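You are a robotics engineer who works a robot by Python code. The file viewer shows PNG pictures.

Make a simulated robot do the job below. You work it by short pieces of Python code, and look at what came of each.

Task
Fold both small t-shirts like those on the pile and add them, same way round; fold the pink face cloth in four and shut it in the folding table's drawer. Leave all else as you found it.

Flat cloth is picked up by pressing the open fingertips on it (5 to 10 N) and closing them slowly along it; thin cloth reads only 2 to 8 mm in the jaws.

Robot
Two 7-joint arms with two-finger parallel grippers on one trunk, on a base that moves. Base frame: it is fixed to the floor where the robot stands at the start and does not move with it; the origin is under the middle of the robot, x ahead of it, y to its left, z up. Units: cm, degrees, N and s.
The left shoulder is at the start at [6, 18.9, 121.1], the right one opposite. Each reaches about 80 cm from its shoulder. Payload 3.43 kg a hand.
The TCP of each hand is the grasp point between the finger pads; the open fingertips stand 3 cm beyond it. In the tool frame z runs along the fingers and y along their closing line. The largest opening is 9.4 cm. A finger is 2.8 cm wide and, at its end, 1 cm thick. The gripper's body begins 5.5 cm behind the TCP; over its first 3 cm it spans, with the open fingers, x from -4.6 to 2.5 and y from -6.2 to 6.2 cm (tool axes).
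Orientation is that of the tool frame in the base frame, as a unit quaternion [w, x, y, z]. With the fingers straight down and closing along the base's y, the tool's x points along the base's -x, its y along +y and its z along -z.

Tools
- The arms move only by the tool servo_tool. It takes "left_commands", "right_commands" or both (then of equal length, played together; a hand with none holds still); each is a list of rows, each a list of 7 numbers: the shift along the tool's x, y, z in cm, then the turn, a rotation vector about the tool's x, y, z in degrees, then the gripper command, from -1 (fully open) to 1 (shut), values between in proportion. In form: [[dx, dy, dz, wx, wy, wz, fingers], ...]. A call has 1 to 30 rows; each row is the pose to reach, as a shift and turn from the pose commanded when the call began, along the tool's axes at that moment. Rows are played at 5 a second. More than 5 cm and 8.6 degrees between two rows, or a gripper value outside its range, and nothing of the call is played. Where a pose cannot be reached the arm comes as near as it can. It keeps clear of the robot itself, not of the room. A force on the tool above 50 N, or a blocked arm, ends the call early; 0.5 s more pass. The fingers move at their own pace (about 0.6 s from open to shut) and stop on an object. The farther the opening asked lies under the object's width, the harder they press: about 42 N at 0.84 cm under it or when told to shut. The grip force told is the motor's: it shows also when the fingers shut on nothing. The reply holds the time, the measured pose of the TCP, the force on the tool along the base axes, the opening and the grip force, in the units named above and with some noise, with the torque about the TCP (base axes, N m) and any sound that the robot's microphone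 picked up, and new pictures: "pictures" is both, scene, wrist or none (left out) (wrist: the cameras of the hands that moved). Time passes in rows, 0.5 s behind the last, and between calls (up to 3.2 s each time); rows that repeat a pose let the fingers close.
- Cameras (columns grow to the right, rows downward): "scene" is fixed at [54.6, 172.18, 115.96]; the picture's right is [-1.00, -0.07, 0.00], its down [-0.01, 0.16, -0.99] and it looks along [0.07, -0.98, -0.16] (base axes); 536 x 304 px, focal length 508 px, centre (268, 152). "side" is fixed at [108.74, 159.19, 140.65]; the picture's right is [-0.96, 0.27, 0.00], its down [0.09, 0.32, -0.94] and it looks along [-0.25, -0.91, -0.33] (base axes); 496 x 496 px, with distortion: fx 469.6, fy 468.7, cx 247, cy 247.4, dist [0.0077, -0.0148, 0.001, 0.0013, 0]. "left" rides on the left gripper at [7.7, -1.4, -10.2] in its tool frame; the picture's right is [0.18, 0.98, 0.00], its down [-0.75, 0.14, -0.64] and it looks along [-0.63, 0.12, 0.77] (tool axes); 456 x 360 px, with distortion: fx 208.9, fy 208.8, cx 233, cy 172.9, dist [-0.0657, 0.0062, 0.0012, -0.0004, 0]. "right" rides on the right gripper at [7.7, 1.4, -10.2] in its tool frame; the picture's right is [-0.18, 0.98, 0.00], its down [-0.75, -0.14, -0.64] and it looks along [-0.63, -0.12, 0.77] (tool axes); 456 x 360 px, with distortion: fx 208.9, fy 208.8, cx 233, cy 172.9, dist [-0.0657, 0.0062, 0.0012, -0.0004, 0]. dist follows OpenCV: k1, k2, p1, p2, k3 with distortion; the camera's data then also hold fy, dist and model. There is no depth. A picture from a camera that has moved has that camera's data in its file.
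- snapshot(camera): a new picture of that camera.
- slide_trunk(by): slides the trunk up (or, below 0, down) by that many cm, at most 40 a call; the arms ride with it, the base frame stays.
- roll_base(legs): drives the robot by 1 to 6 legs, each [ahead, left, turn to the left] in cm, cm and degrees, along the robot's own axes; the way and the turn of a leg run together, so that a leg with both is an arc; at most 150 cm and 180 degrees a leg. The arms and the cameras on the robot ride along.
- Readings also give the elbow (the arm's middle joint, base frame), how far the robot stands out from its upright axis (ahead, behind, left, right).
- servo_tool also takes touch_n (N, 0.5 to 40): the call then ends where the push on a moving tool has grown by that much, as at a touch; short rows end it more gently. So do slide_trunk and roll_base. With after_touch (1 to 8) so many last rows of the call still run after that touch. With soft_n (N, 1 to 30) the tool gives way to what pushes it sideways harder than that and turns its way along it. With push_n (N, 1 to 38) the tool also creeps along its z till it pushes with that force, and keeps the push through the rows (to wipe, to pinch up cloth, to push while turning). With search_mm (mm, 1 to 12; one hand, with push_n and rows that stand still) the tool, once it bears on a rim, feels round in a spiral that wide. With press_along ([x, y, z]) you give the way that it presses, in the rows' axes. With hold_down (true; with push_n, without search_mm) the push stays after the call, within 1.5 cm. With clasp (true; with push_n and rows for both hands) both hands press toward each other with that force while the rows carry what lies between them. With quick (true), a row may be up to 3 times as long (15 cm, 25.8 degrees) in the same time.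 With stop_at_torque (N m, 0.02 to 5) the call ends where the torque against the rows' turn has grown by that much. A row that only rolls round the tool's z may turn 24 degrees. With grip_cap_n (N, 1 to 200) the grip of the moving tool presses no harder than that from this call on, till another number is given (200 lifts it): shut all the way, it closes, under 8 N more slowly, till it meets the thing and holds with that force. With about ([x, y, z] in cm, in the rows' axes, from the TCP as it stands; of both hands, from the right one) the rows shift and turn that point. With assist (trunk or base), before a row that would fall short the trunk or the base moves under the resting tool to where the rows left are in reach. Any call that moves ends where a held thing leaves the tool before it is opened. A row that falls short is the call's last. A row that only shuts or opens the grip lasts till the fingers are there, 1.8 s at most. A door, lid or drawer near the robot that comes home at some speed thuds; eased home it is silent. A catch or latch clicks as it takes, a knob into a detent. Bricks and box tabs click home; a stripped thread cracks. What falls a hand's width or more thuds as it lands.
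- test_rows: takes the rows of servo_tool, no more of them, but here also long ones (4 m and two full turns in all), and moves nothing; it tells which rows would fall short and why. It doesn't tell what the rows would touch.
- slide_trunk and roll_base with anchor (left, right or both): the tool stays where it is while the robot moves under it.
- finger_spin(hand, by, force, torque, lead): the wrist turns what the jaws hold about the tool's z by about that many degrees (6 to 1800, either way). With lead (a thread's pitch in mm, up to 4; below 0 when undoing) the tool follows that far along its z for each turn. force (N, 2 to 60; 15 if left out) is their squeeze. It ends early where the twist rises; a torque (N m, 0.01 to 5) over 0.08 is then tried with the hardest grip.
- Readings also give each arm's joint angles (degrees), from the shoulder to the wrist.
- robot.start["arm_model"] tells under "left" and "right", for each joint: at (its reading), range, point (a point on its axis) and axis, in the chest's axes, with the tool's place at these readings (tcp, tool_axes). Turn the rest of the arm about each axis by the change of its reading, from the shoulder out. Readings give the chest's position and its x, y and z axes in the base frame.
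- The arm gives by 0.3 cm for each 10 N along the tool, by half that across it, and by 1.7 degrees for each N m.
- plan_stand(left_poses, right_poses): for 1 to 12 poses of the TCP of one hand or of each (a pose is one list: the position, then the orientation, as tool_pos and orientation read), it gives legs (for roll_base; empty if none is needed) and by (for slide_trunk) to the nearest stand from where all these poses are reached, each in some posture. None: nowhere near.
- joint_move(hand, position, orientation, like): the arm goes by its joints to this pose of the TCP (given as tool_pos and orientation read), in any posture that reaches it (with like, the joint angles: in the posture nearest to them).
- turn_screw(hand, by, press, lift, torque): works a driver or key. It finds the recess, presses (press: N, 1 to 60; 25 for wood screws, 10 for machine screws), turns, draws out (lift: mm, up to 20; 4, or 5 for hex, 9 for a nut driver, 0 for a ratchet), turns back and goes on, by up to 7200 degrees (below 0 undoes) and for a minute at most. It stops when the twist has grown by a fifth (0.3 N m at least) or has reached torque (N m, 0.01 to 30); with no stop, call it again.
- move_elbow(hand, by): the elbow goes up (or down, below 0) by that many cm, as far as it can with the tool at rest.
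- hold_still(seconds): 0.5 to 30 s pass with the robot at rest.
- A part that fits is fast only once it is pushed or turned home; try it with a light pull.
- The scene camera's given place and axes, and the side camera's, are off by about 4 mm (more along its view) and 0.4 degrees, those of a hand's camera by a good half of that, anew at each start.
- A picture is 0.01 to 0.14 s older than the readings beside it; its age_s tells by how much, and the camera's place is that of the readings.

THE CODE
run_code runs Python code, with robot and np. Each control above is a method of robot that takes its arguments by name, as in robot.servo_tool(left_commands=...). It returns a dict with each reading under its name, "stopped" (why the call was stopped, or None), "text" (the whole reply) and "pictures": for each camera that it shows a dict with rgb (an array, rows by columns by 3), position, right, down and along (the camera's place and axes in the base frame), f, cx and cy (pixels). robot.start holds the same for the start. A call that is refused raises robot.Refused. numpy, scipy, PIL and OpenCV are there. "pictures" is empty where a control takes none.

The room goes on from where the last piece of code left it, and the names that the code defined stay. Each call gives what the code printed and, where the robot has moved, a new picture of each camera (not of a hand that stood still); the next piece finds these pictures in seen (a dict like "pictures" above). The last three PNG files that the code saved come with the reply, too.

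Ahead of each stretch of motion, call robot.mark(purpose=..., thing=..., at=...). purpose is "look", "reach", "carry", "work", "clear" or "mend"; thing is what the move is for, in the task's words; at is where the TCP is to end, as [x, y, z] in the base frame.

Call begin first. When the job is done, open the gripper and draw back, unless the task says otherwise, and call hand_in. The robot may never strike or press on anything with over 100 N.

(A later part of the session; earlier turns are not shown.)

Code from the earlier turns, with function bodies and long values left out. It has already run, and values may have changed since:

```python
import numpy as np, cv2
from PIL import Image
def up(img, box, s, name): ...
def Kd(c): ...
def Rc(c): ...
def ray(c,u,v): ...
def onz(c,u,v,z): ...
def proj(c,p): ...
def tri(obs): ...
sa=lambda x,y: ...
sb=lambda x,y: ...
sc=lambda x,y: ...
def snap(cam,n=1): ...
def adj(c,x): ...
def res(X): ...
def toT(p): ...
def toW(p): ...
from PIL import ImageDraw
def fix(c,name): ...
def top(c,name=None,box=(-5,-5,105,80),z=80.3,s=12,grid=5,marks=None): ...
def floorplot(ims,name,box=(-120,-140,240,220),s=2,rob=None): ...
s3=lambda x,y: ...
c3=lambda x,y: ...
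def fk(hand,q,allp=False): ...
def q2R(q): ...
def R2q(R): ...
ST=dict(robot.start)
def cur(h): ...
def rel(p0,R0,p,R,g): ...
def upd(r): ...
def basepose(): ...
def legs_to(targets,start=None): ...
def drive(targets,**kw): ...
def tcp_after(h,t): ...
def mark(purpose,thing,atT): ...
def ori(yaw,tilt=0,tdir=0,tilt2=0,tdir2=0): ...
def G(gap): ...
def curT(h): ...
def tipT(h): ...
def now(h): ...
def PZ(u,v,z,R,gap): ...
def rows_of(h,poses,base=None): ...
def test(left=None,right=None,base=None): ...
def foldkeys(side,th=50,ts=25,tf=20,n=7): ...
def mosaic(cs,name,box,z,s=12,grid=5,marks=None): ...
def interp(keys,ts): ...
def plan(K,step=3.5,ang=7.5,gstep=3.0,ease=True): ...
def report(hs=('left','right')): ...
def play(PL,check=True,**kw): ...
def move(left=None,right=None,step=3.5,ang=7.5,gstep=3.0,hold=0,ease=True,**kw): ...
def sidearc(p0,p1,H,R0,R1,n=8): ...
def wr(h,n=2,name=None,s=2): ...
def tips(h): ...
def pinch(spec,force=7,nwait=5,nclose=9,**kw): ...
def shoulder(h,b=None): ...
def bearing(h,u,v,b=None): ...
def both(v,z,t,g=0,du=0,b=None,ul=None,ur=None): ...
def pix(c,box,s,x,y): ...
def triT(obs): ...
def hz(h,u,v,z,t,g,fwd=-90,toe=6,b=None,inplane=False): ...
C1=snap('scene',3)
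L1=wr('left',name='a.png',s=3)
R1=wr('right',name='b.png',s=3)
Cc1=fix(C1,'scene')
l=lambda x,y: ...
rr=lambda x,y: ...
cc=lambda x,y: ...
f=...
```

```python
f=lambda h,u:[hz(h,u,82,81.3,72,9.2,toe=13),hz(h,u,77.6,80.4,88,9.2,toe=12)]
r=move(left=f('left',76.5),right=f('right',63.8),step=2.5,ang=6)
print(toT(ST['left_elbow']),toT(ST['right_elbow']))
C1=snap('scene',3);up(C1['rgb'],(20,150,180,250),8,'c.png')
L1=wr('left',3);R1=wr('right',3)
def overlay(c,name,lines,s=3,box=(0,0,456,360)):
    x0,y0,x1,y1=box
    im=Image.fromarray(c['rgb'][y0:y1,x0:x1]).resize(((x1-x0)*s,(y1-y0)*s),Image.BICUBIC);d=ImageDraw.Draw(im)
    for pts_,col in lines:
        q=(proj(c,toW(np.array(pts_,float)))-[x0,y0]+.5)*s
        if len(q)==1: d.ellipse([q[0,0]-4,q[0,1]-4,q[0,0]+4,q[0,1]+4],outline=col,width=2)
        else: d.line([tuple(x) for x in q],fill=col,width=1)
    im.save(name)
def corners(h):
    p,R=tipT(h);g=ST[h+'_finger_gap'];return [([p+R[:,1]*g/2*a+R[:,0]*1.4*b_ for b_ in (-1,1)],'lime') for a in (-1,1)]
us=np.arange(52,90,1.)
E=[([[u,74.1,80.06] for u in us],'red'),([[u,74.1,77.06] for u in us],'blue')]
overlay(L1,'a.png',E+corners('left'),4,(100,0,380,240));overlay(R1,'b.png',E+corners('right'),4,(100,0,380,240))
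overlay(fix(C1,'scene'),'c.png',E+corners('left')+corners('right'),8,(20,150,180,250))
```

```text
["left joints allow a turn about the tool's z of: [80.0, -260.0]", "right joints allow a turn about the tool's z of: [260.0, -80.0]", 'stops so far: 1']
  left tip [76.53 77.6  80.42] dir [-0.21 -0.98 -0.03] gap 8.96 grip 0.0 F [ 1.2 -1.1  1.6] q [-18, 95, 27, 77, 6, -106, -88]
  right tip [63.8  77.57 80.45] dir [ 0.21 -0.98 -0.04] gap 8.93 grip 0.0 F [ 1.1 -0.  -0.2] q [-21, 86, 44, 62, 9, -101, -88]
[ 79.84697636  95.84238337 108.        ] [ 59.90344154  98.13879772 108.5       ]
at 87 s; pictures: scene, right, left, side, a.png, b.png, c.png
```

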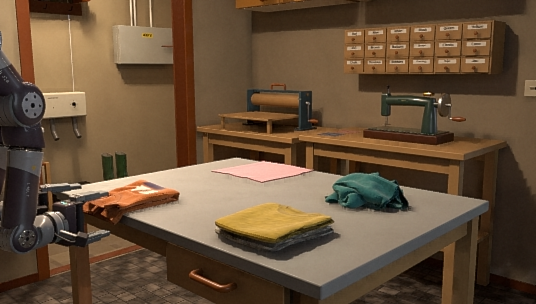

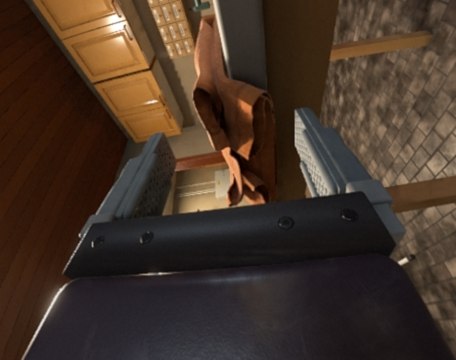

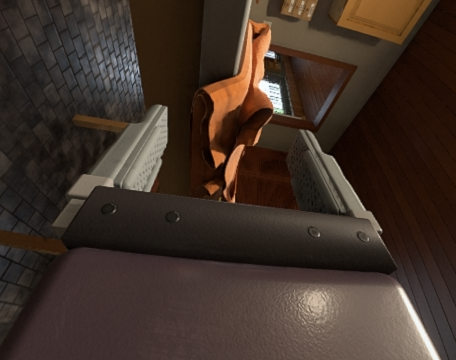

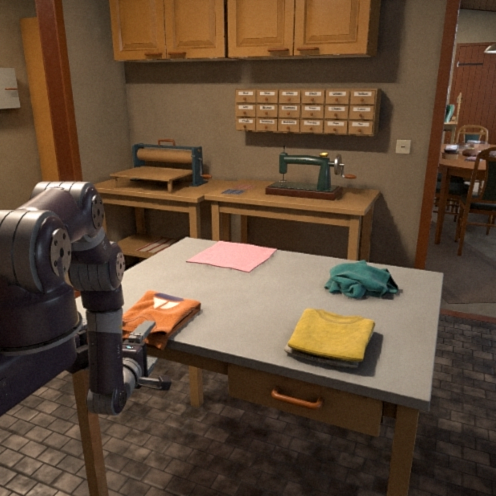

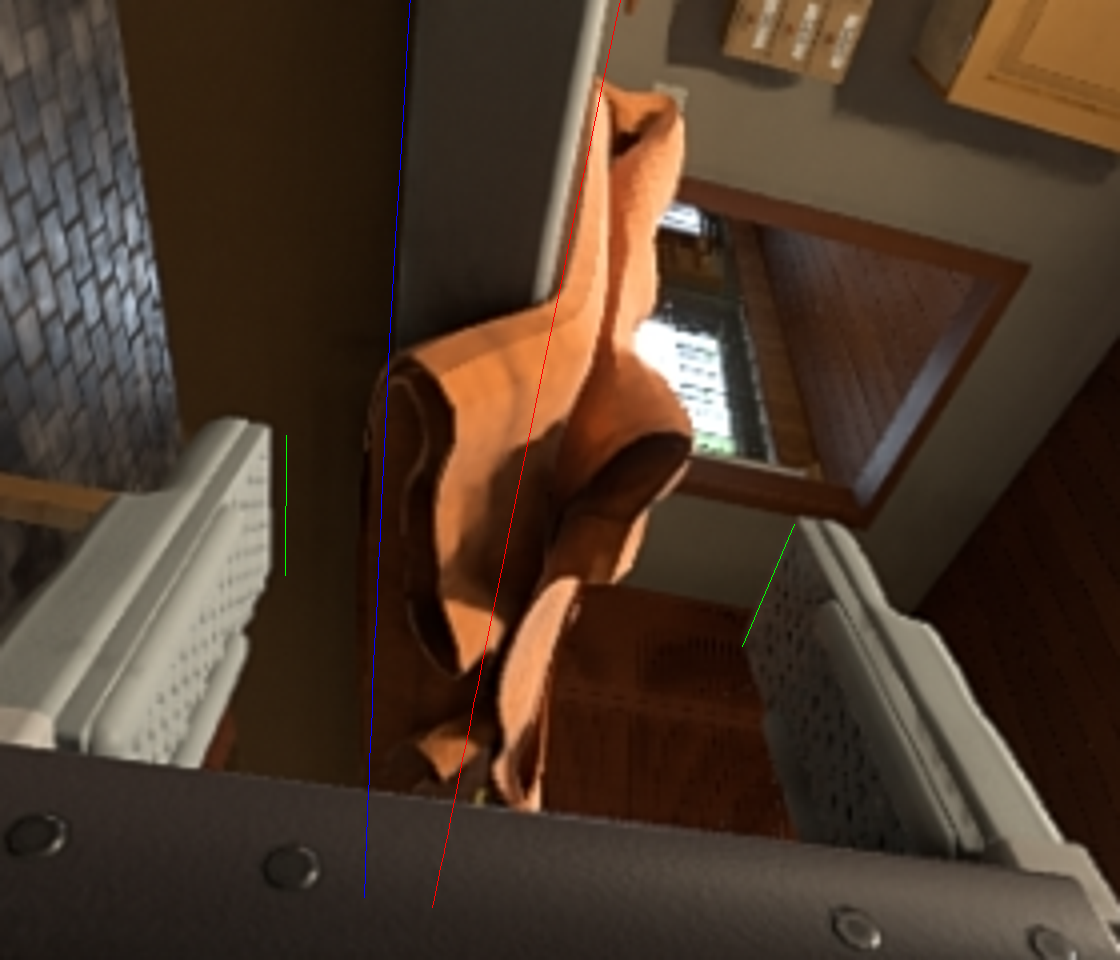

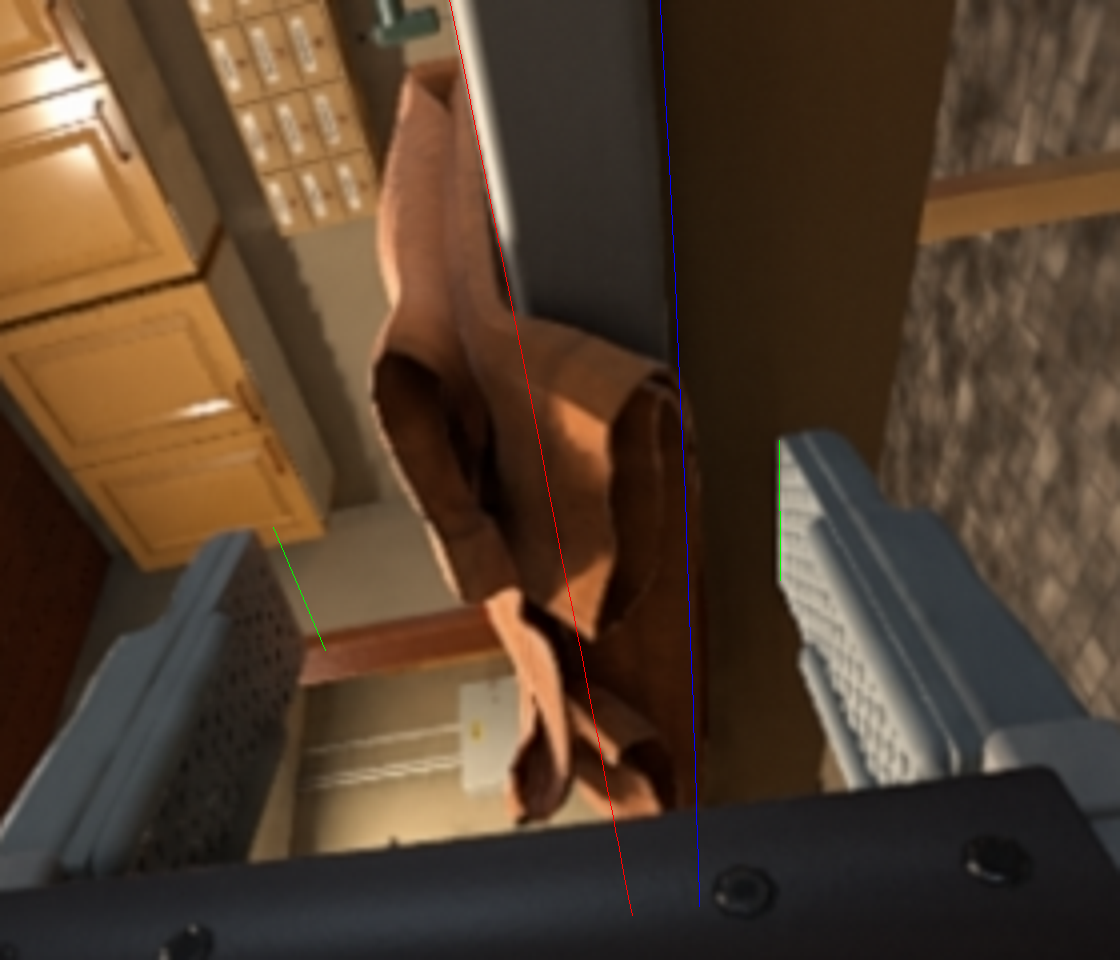

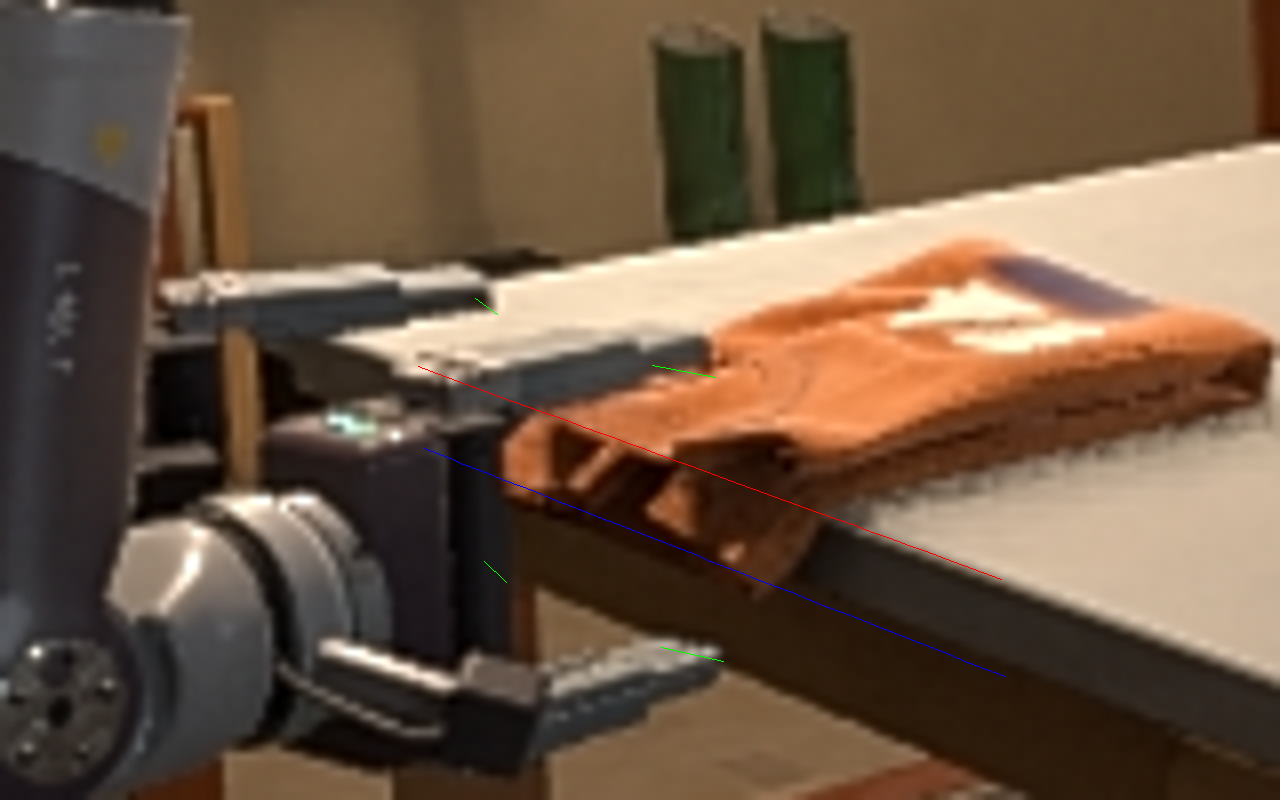

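```python
mark('reach','orange t-shirt',[76.5,77.7,81.5])
f=lambda h,u:[hz(h,u,74.8,80.4,89,9.2,toe=12),hz(h,u,74.75,81.2,89,7.6,toe=12),hz(h,u,74.75,82.4,89,4.8,toe=12)]
r=move(left=f('left',76.5),right=f('right',63.8),step=1.0,gstep=0.8,touch_n=8)
C1=snap('scene',3);L1=wr('left',3);R1=wr('right',3)
overlay(L1,'a.png',E+corners('left'),4,(100,0,380,240));overlay(R1,'b.png',E+corners('right'),4,(100,0,380,240))
overlay(fix(C1,'scene'),'c.png',[],8,(20,150,180,250))
```

```text
["left joints allow a turn about the tool's z of: [80.0, -260.0]", "right joints allow a turn about the tool's z of: [260.0, -80.0]", 'stops so far: 1']
  left tip [76.36 74.69 82.39] dir [-0.21 -0.98 -0.02] gap 4.83 grip 0.0 F [ 0.8 -1.   1.8] q [-16, 91, 26, 78, 4, -103, -89]
  right tip [63.75 74.75 82.4 ] dir [ 0.21 -0.98 -0.02] gap 4.8 grip 0.1 F [ 1.  -0.2 -0.4] q [-19, 83, 43, 63, 7, -98, -89]
at 90 s; pictures: scene, right, left, side, a.png, b.png, c.png
```

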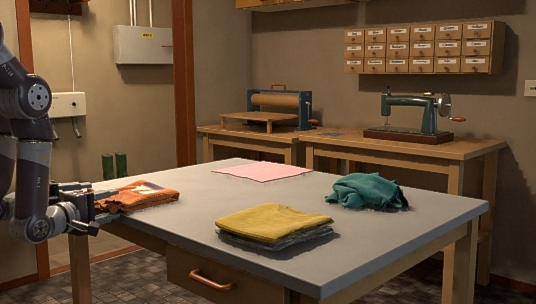

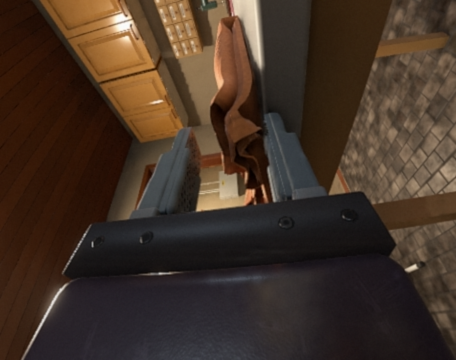

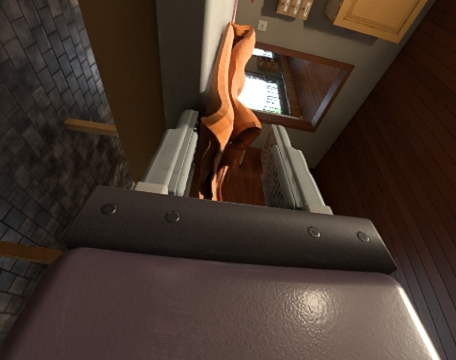

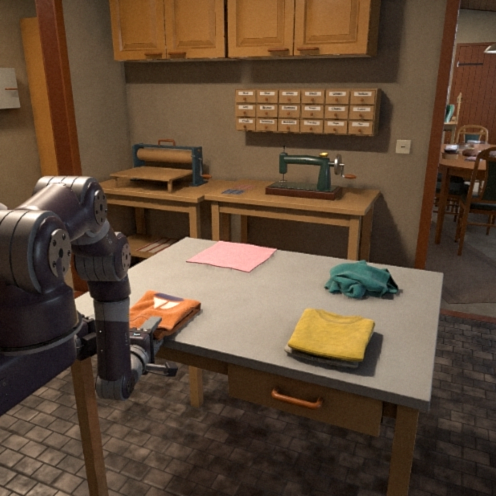

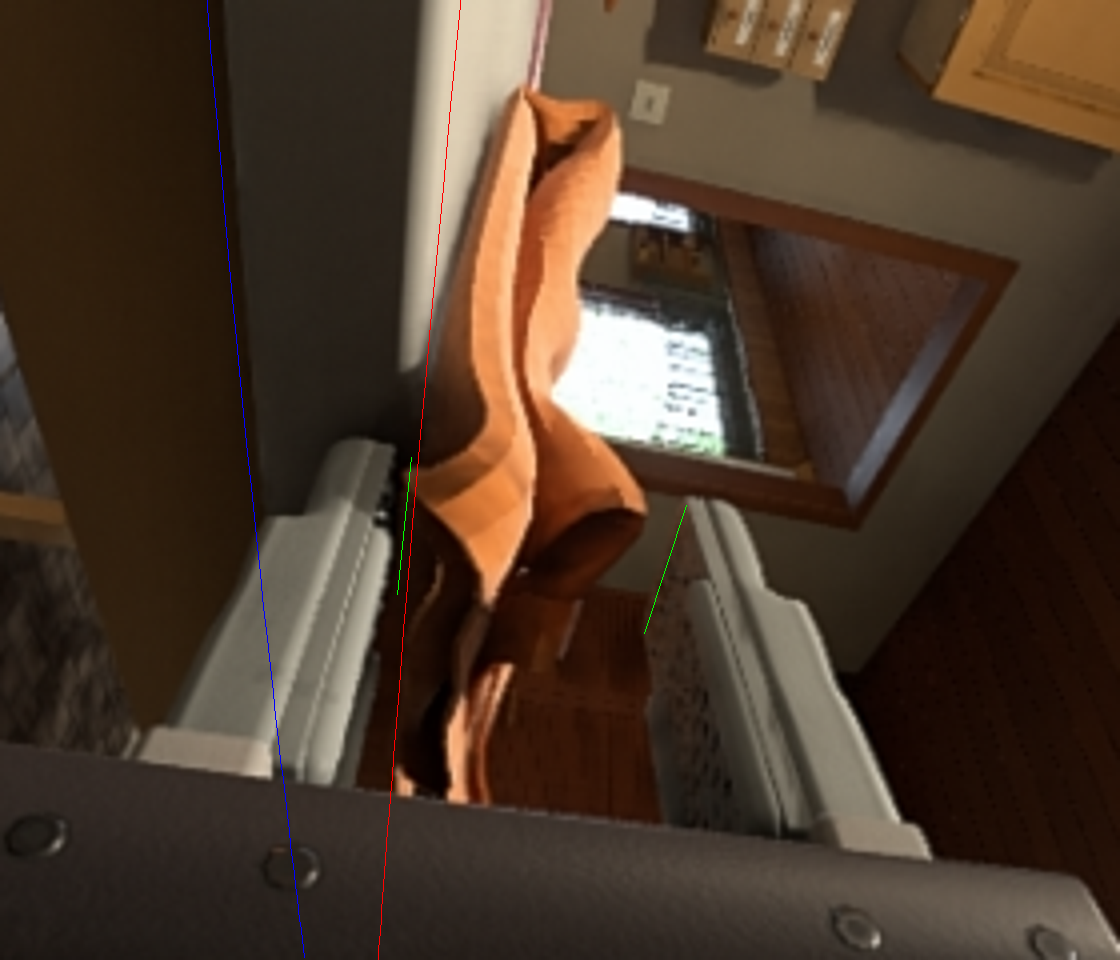

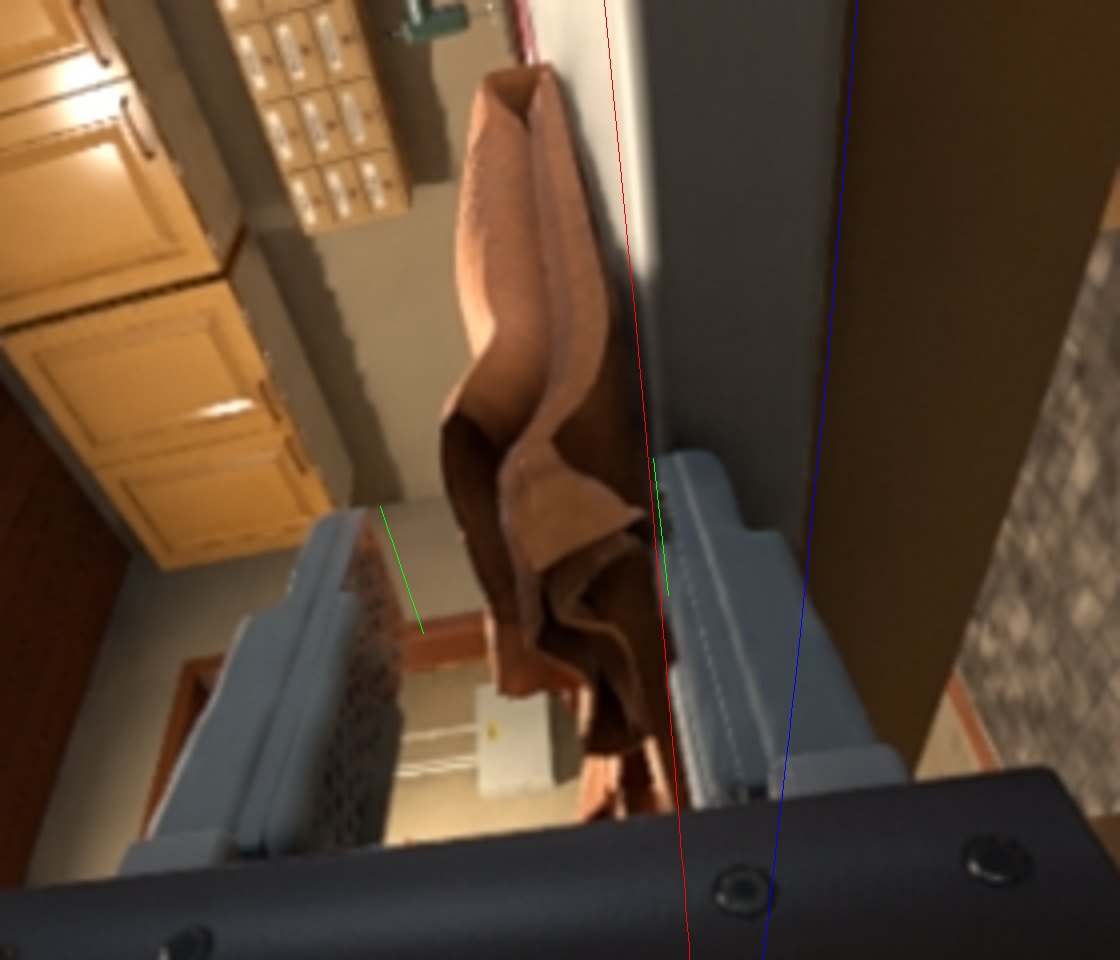

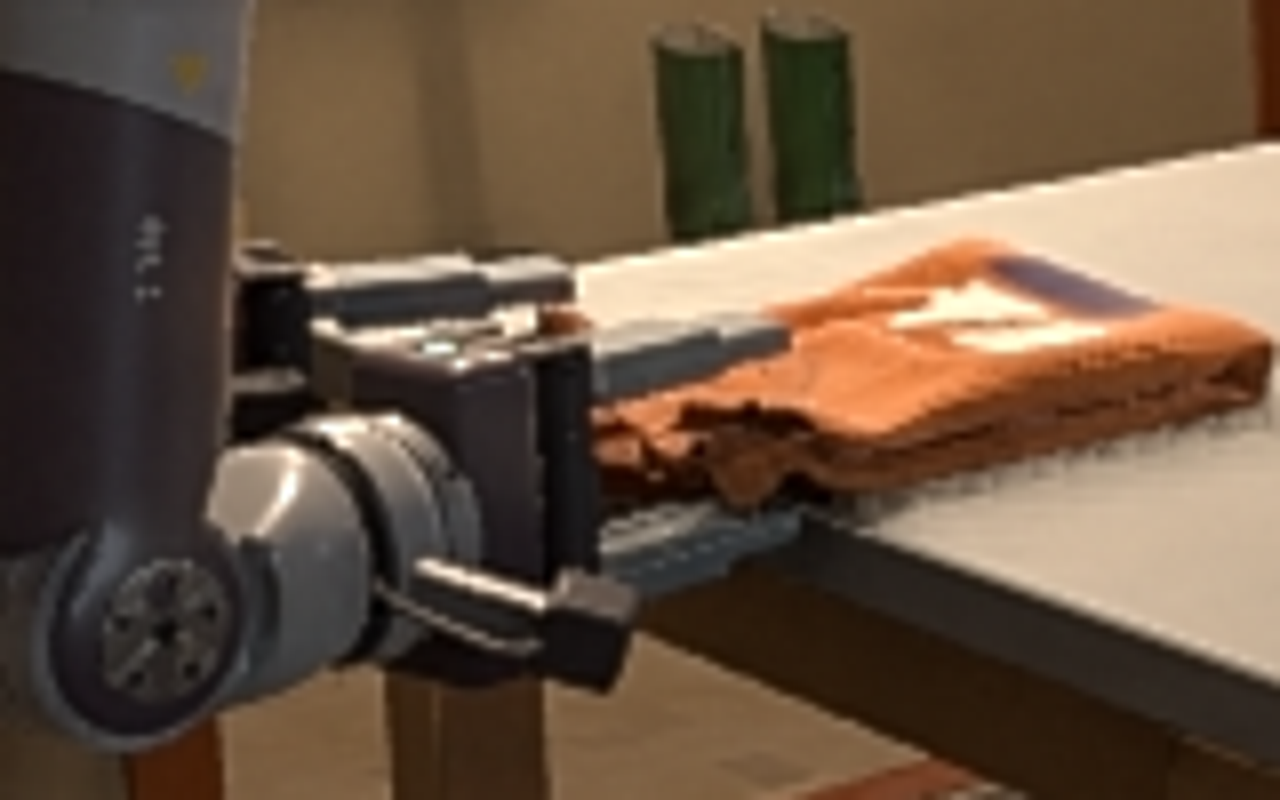

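```python
f=lambda h,u:[hz(h,u,74.8,82.2,89,3.2,toe=12),hz(h,u,74.8,81.5,89,1.2,toe=12),hz(h,u,74.8,81.5,89,0,toe=12)]
r=move(left=f('left',76.4),right=f('right',63.8),step=1.0,gstep=0.8,hold=2)
L1=wr('left',3);R1=wr('right',3)
overlay(L1,'a.png',[],4,(100,0,380,240));overlay(R1,'b.png',[],4,(100,0,380,240))
```

```text
["left joints allow a turn about the tool's z of: [80.0, -260.0]", "right joints allow a turn about the tool's z of: [260.0, -80.0]", 'stops so far: 1']
  left tip [76.42 74.86 81.51] dir [-0.21 -0.98 -0.02] gap 0.74 grip 18.1 F [ 1.  -0.6  1.9] q [-17, 93, 25, 76, 5, -103, -89]
  right tip [63.85 74.77 81.52] dir [ 0.21 -0.98 -0.01] gap 0.7 grip 16.0 F [ 1.  -0.2 -0.2] q [-19, 86, 42, 61, 7, -98, -89]
at 98 s; pictures: scene, right, left, side, a.png, b.png
```

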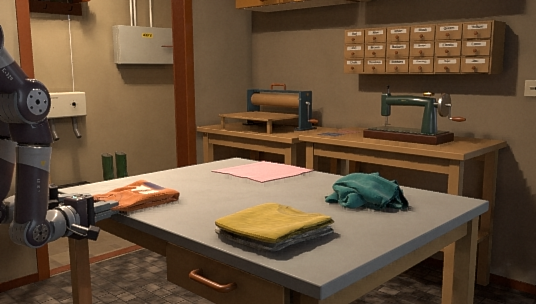

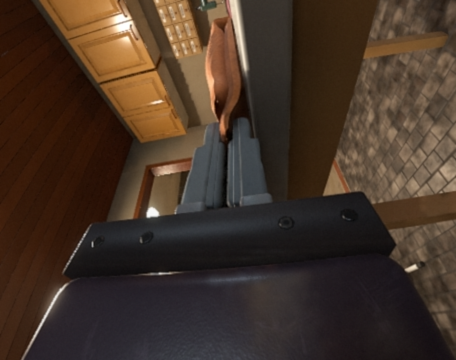

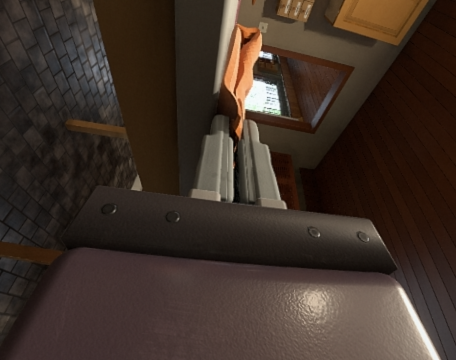

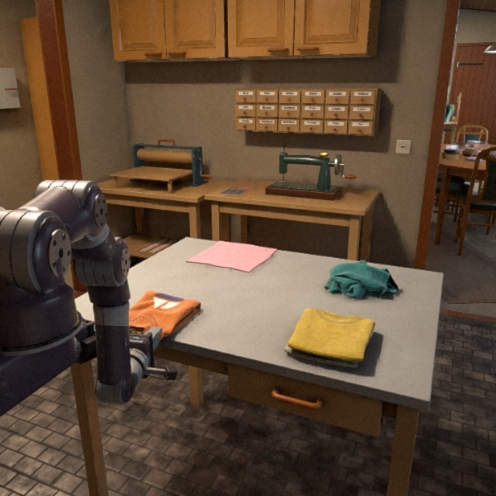

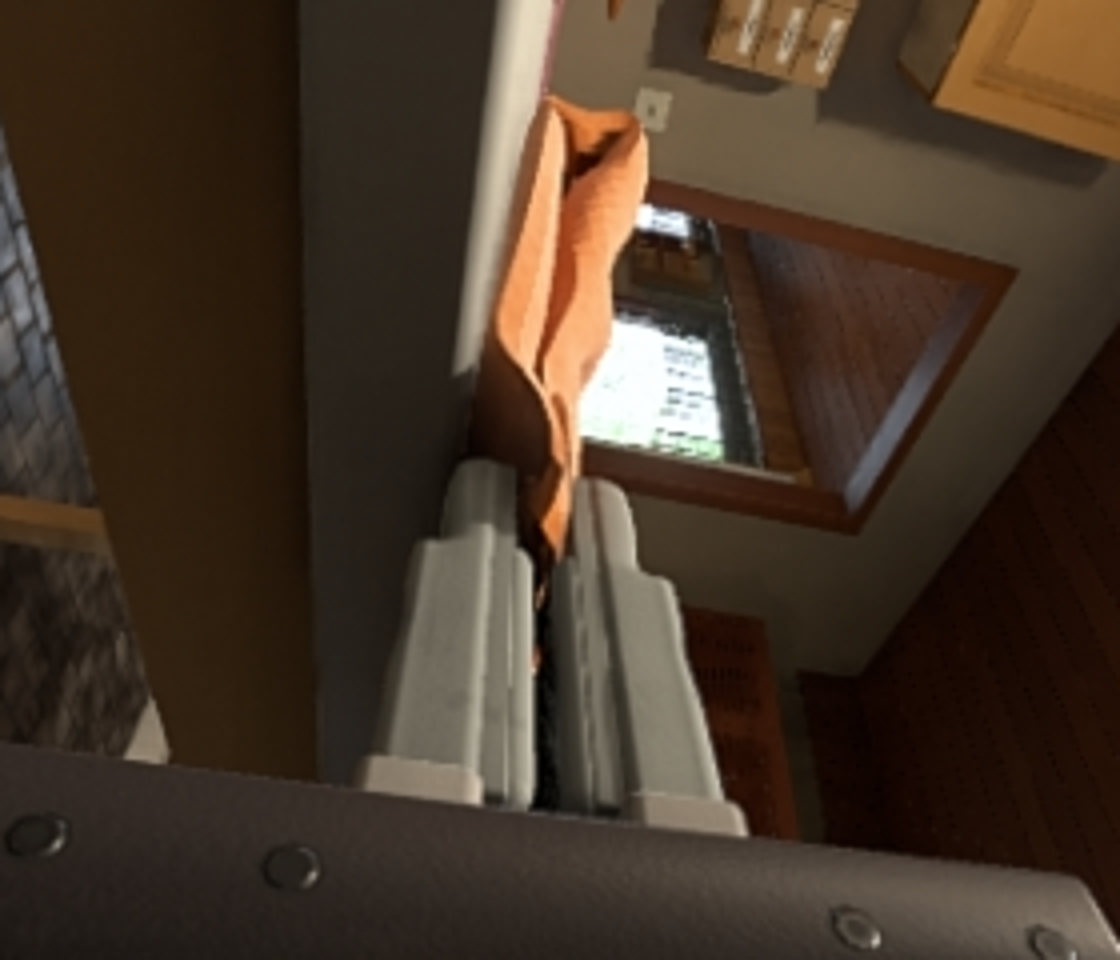

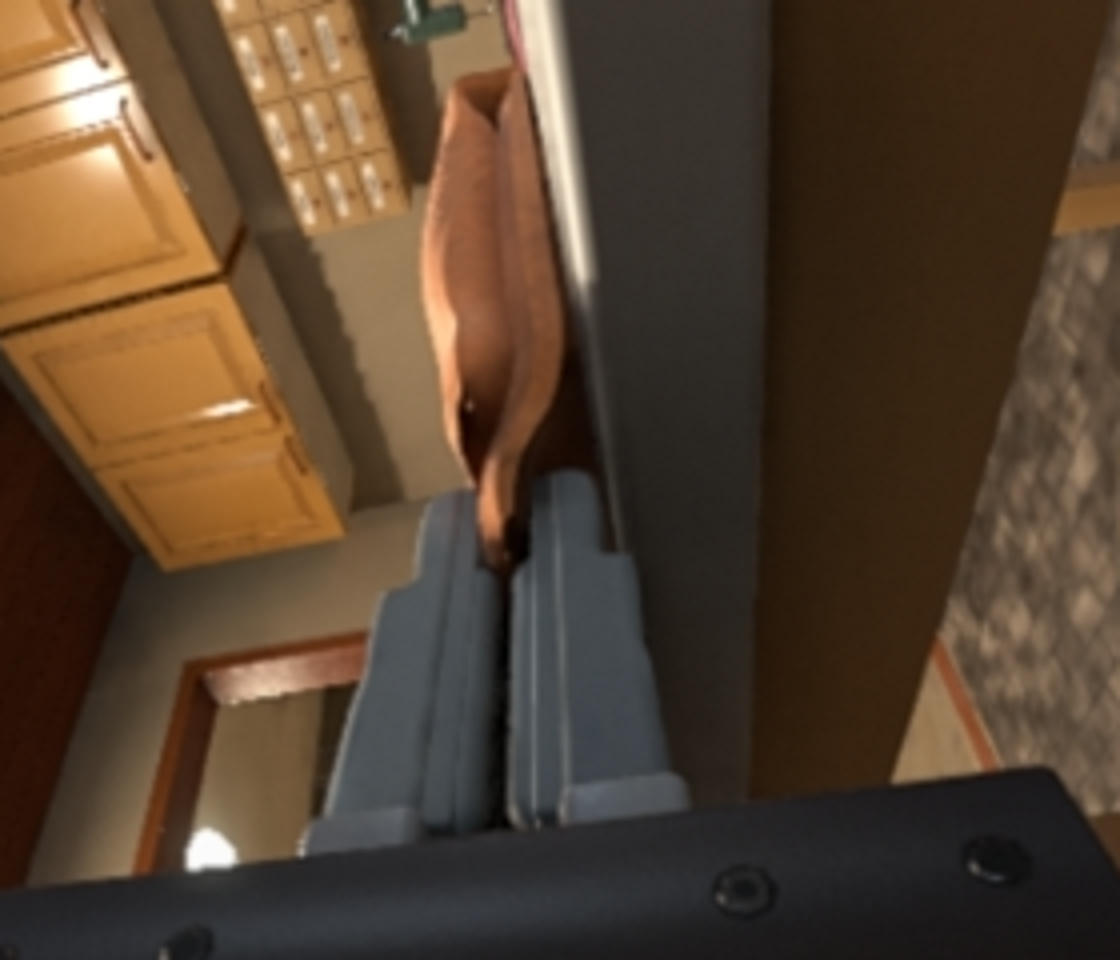

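```python
mark('carry','orange t-shirt',[23.6,51,87.5])
f=lambda h,u:[hz(h,u,74.5,86,80,0,toe=12),hz(h,u,73.5,93,62,0,toe=12),hz(h,u,73,101,46,0,toe=12),hz(h,u,75,110,36,0,toe=12)]
r=move(left=f('left',76.45),right=f('right',63.8),step=2.5,ang=5)
C1=snap('scene',3);S1=snap('side',3)
up(C1['rgb'],(0,40,240,240),5,'a.png');up(S1['rgb'],(60,150,260,350),5,'b.png')
```

```text
NOT RUN: left hand would fall short: row 14 (row 14: the arm can't take that pose from this posture; short by 0.8 cm and 1.0 degrees; another posture of the arm reaches the last pose; with assist the robot looks for a place from which the rows are in reach)
at 98 s; pictures: scene, side, a.png, b.png
```

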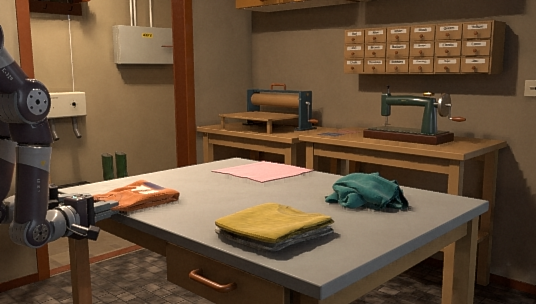

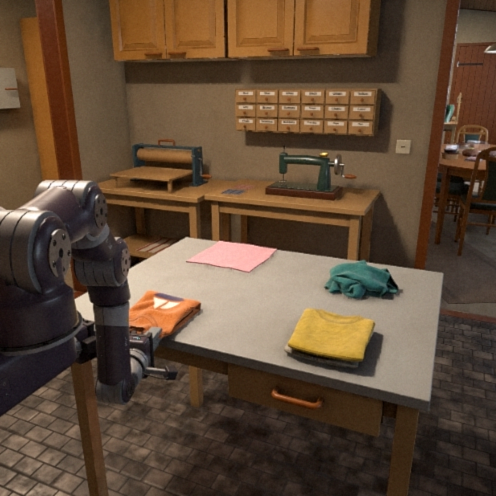

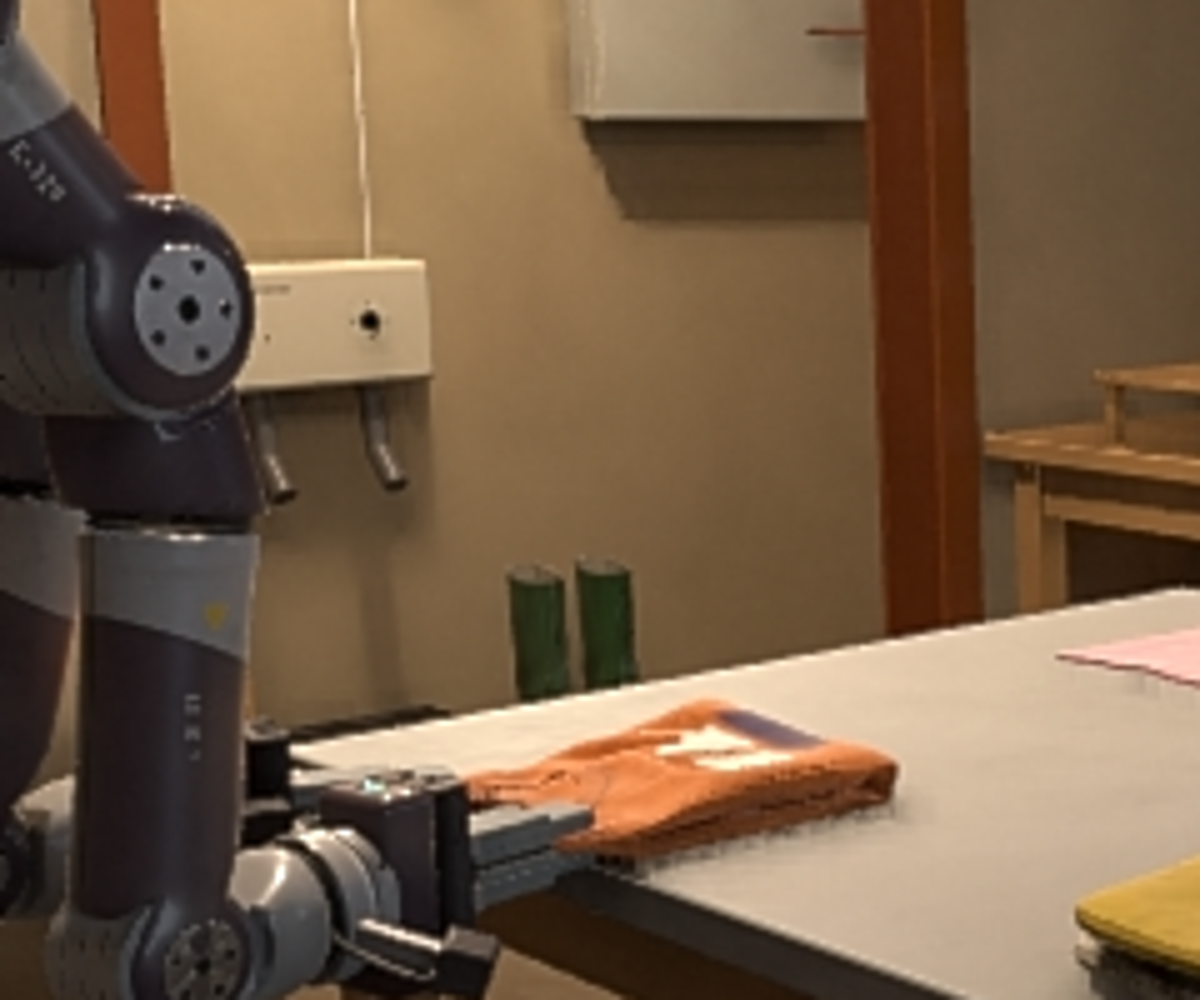

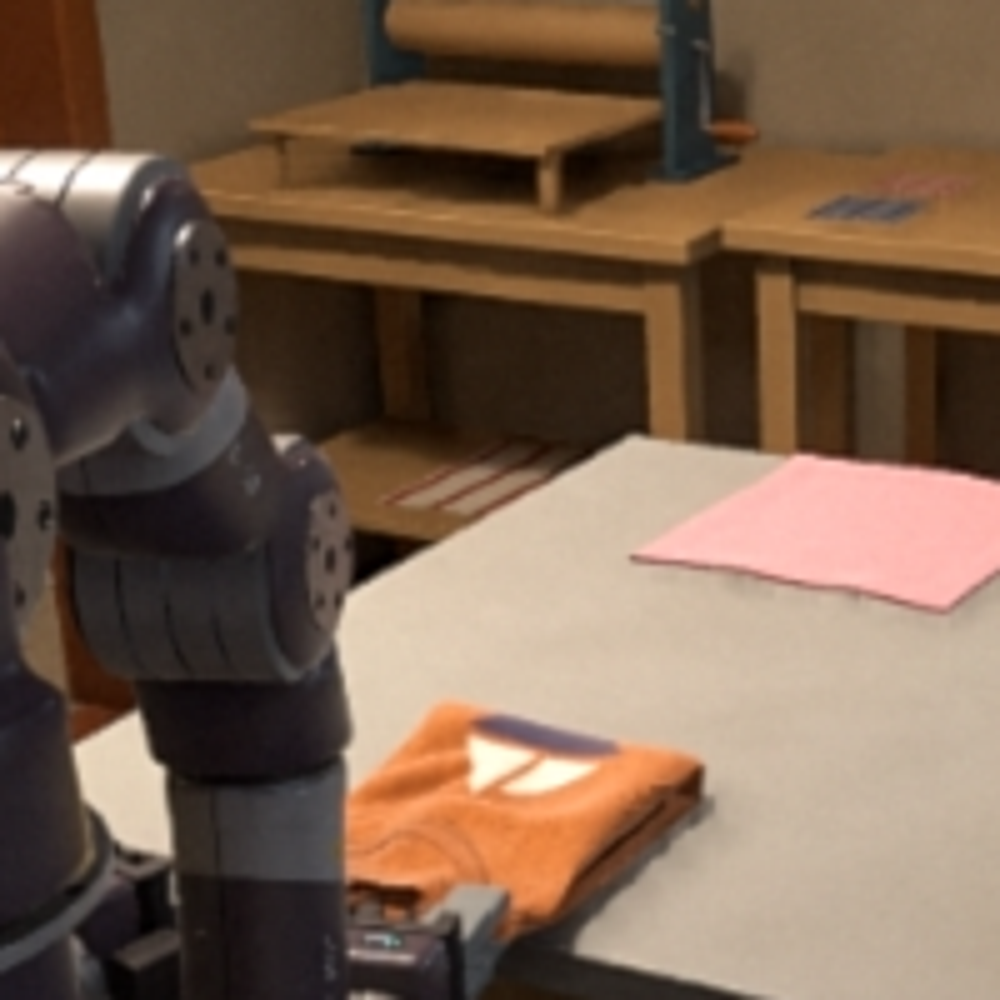

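```python
f=lambda h,u:[hz(h,u,74.5,86,80,0,toe=12),hz(h,u,73.5,93,66,0,toe=12),hz(h,u,73,101,56,0,toe=12),hz(h,u,75,109,50,0,toe=12)]
r=move(left=f('left',76.45),right=f('right',63.8),step=2.5,ang=5)
C1=snap('scene',3);S1=snap('side',3)
up(C1['rgb'],(0,40,240,240),5,'a.png');up(S1['rgb'],(60,150,260,350),5,'b.png')
```

```text
["left joints allow a turn about the tool's z of: [80.0, -260.0]", "right joints allow a turn about the tool's z of: [290.0, -70.0]", 'stops so far: 1']
  left tip [ 76.45  74.97 108.94] dir [-0.16 -0.75 -0.64] gap 0.7 grip 17.1 F [ 0.3 -0.7  0.6] q [-16, 20, 10, 126, 6, -27, -93]
  right tip [ 63.9   75.1  108.93] dir [ 0.16 -0.75 -0.64] gap 0.64 grip 14.1 F [ 1.1  0.  -0.5] q [-18, 11, 26, 116, 12, -24, -97]
at 102 s; pictures: scene, right, left, side, a.png, b.png
```

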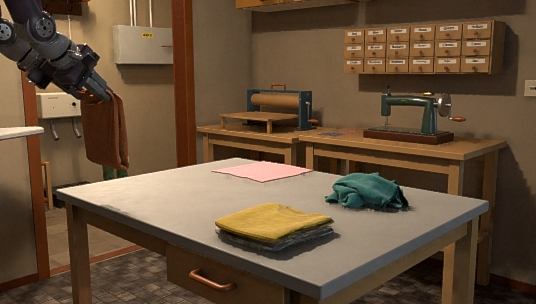

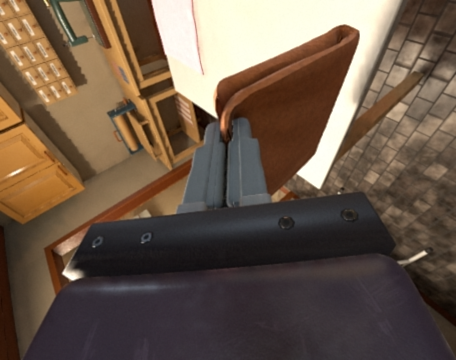

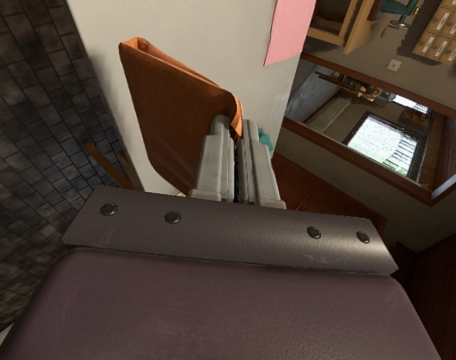

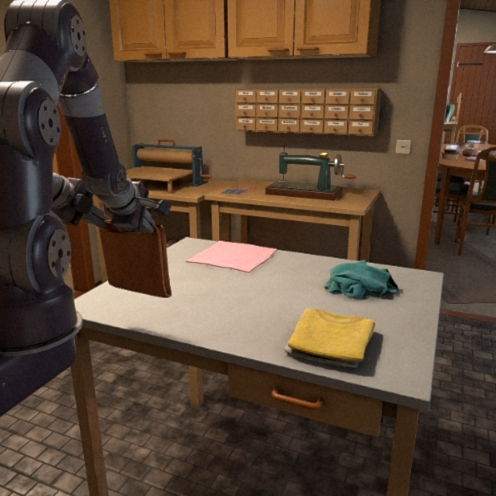

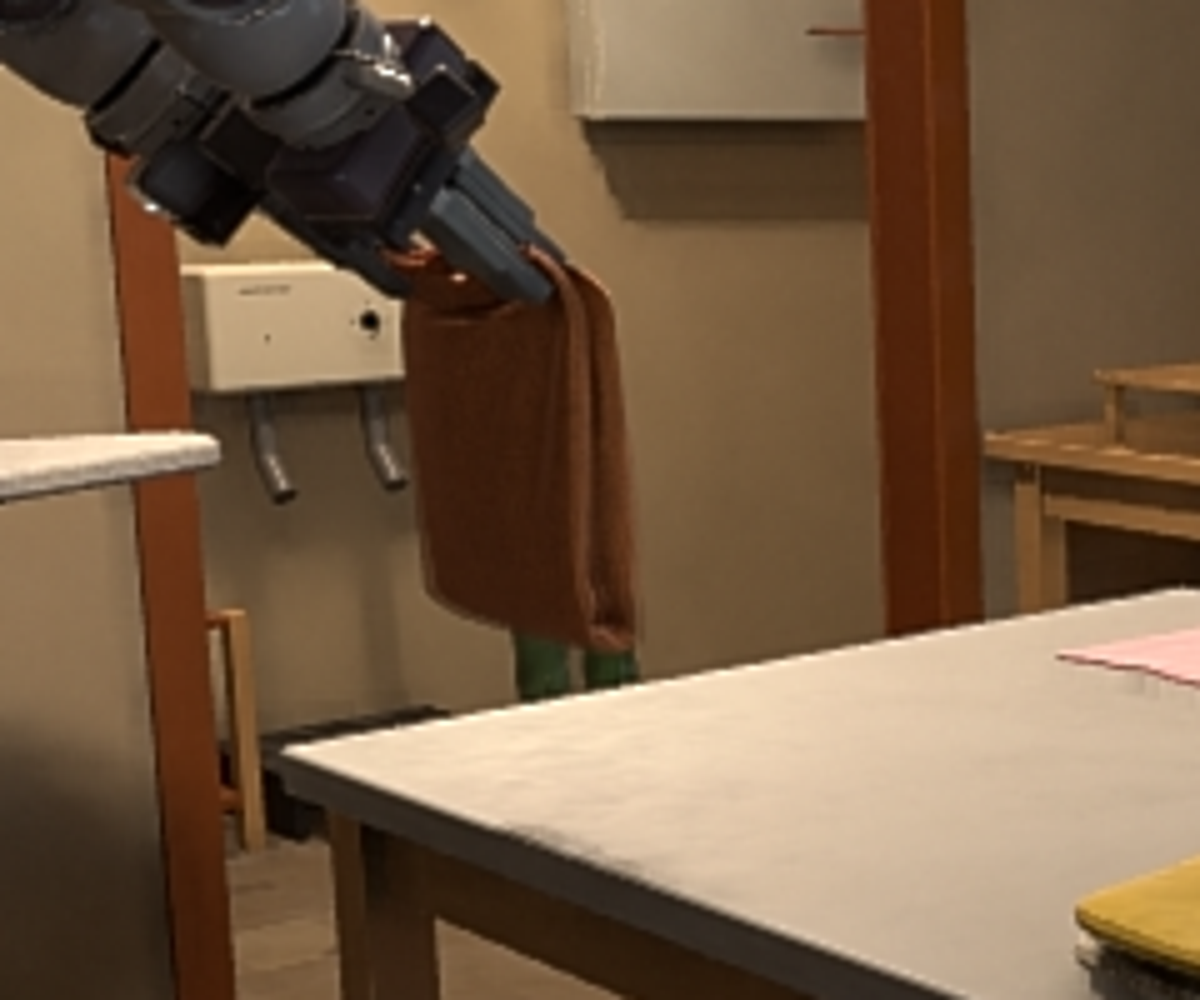

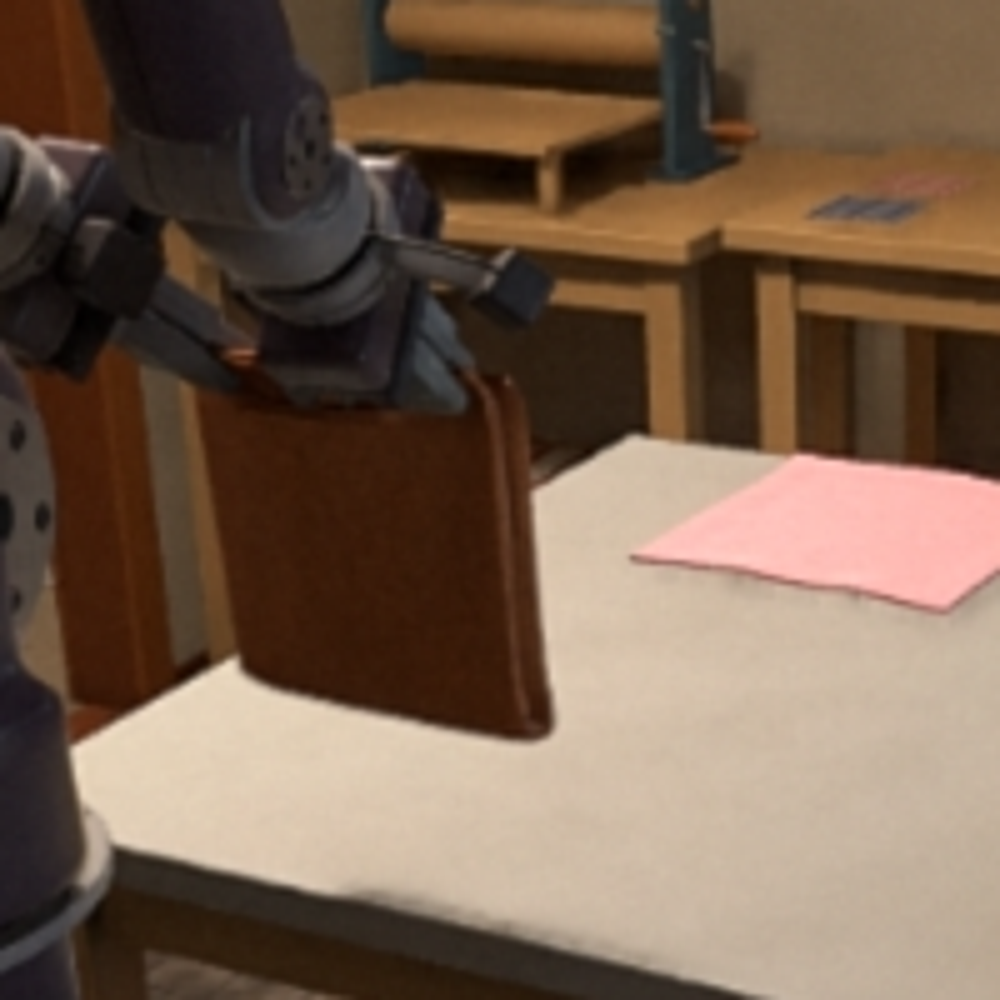

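```python
print(ST['chest position'],ST['trunk travel left (down, up)'])
UP=23.6;HS=6.3
def laykeys(ztop=84.0,vf=71.2,Lp=18.5,t0=62,t1=66,up=UP,start=None):
    out={}
    for h,u in (('left',up-HS),('right',up+HS)):
        ks=[hz(h,u,60,ztop+25,t0-4,0,fwd=90,toe=12)] if start is None else []
        ks+=[hz(h,u,vf-1.5,ztop+Lp+3,t0,0,fwd=90,toe=12)]
        for a in (0,20,40,60,80):
            ar=np.radians(a);ks.append(hz(h,u,vf-1.5-(Lp-1)*np.sin(ar),ztop+0.5+(Lp-1)*np.cos(ar),t0+(t1-t0)*a/80,0,fwd=90,toe=12))
        out[h]=ks
    return out
K=laykeys()
for b in [(33,2,90,0),(33,2,90,8),(33,-2,90,8),(33,0,97,8),(33,0,90,14)]:
    print(b,test(base=b,**K)[:300])
```

```text
[140.3, 90.65, 120.47] [-77.7, 21.3]
(33, 2, 90, 0) every row is in reach
(33, 2, 90, 8) every row is in reach
(33, -2, 90, 8) every row is in reach
(33, 0, 97, 8) every row is in reach
(33, 0, 90, 14) every row is in reach
at 106 s; pictures: scene, side
```

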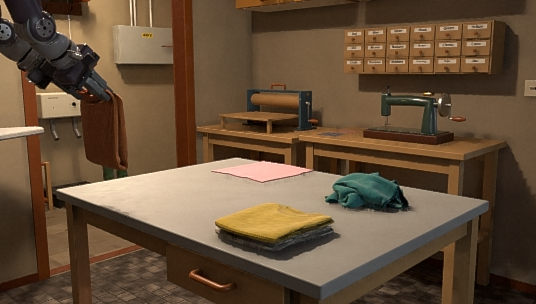

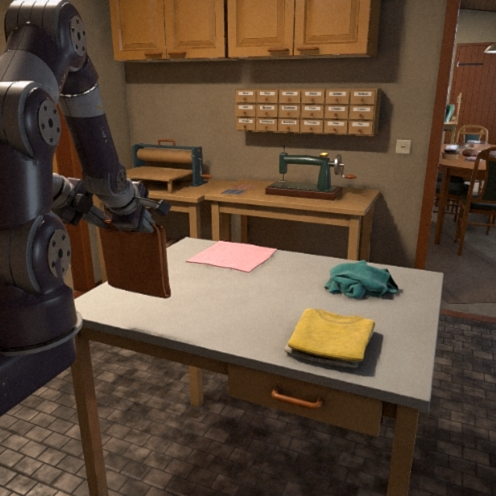

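```python
print(test(base=(35.5,-1,90,7),**K)[:300])
mark('carry','orange t-shirt',[23.6,51,87.5])
r=upd(robot.slide_trunk(by=7))
r=drive([(5,113,-70),(-35,85,-20),(-37,2,35),(-14,-34,72),(35,-29,90)]);report()
C1=snap('scene',3);S1=snap('side',3)
up(C1['rgb'],(200,20,500,260),4,'a.png');up(S1['rgb'],(220,120,460,380),4,'b.png')
```

```text
every row is in reach
base [ 32.7 -28.6  89.1] None
  left tip [ 26.54  24.44 116.  ] dir [ 0.18  0.75 -0.64] gap 0.67 grip 16.1 F [-0.4  0.7  0.9] q [-16, 21, 8, 128, 6, -27, -93]
  right tip [ 39.07  24.09 116.  ] dir [-0.14  0.75 -0.64] gap 0.64 grip 13.4 F [-1.2  0.2 -0.1] q [-18, 12, 25, 117, 12, -24, -97]
at 124 s; pictures: scene, right, left, side, a.png, b.png
```

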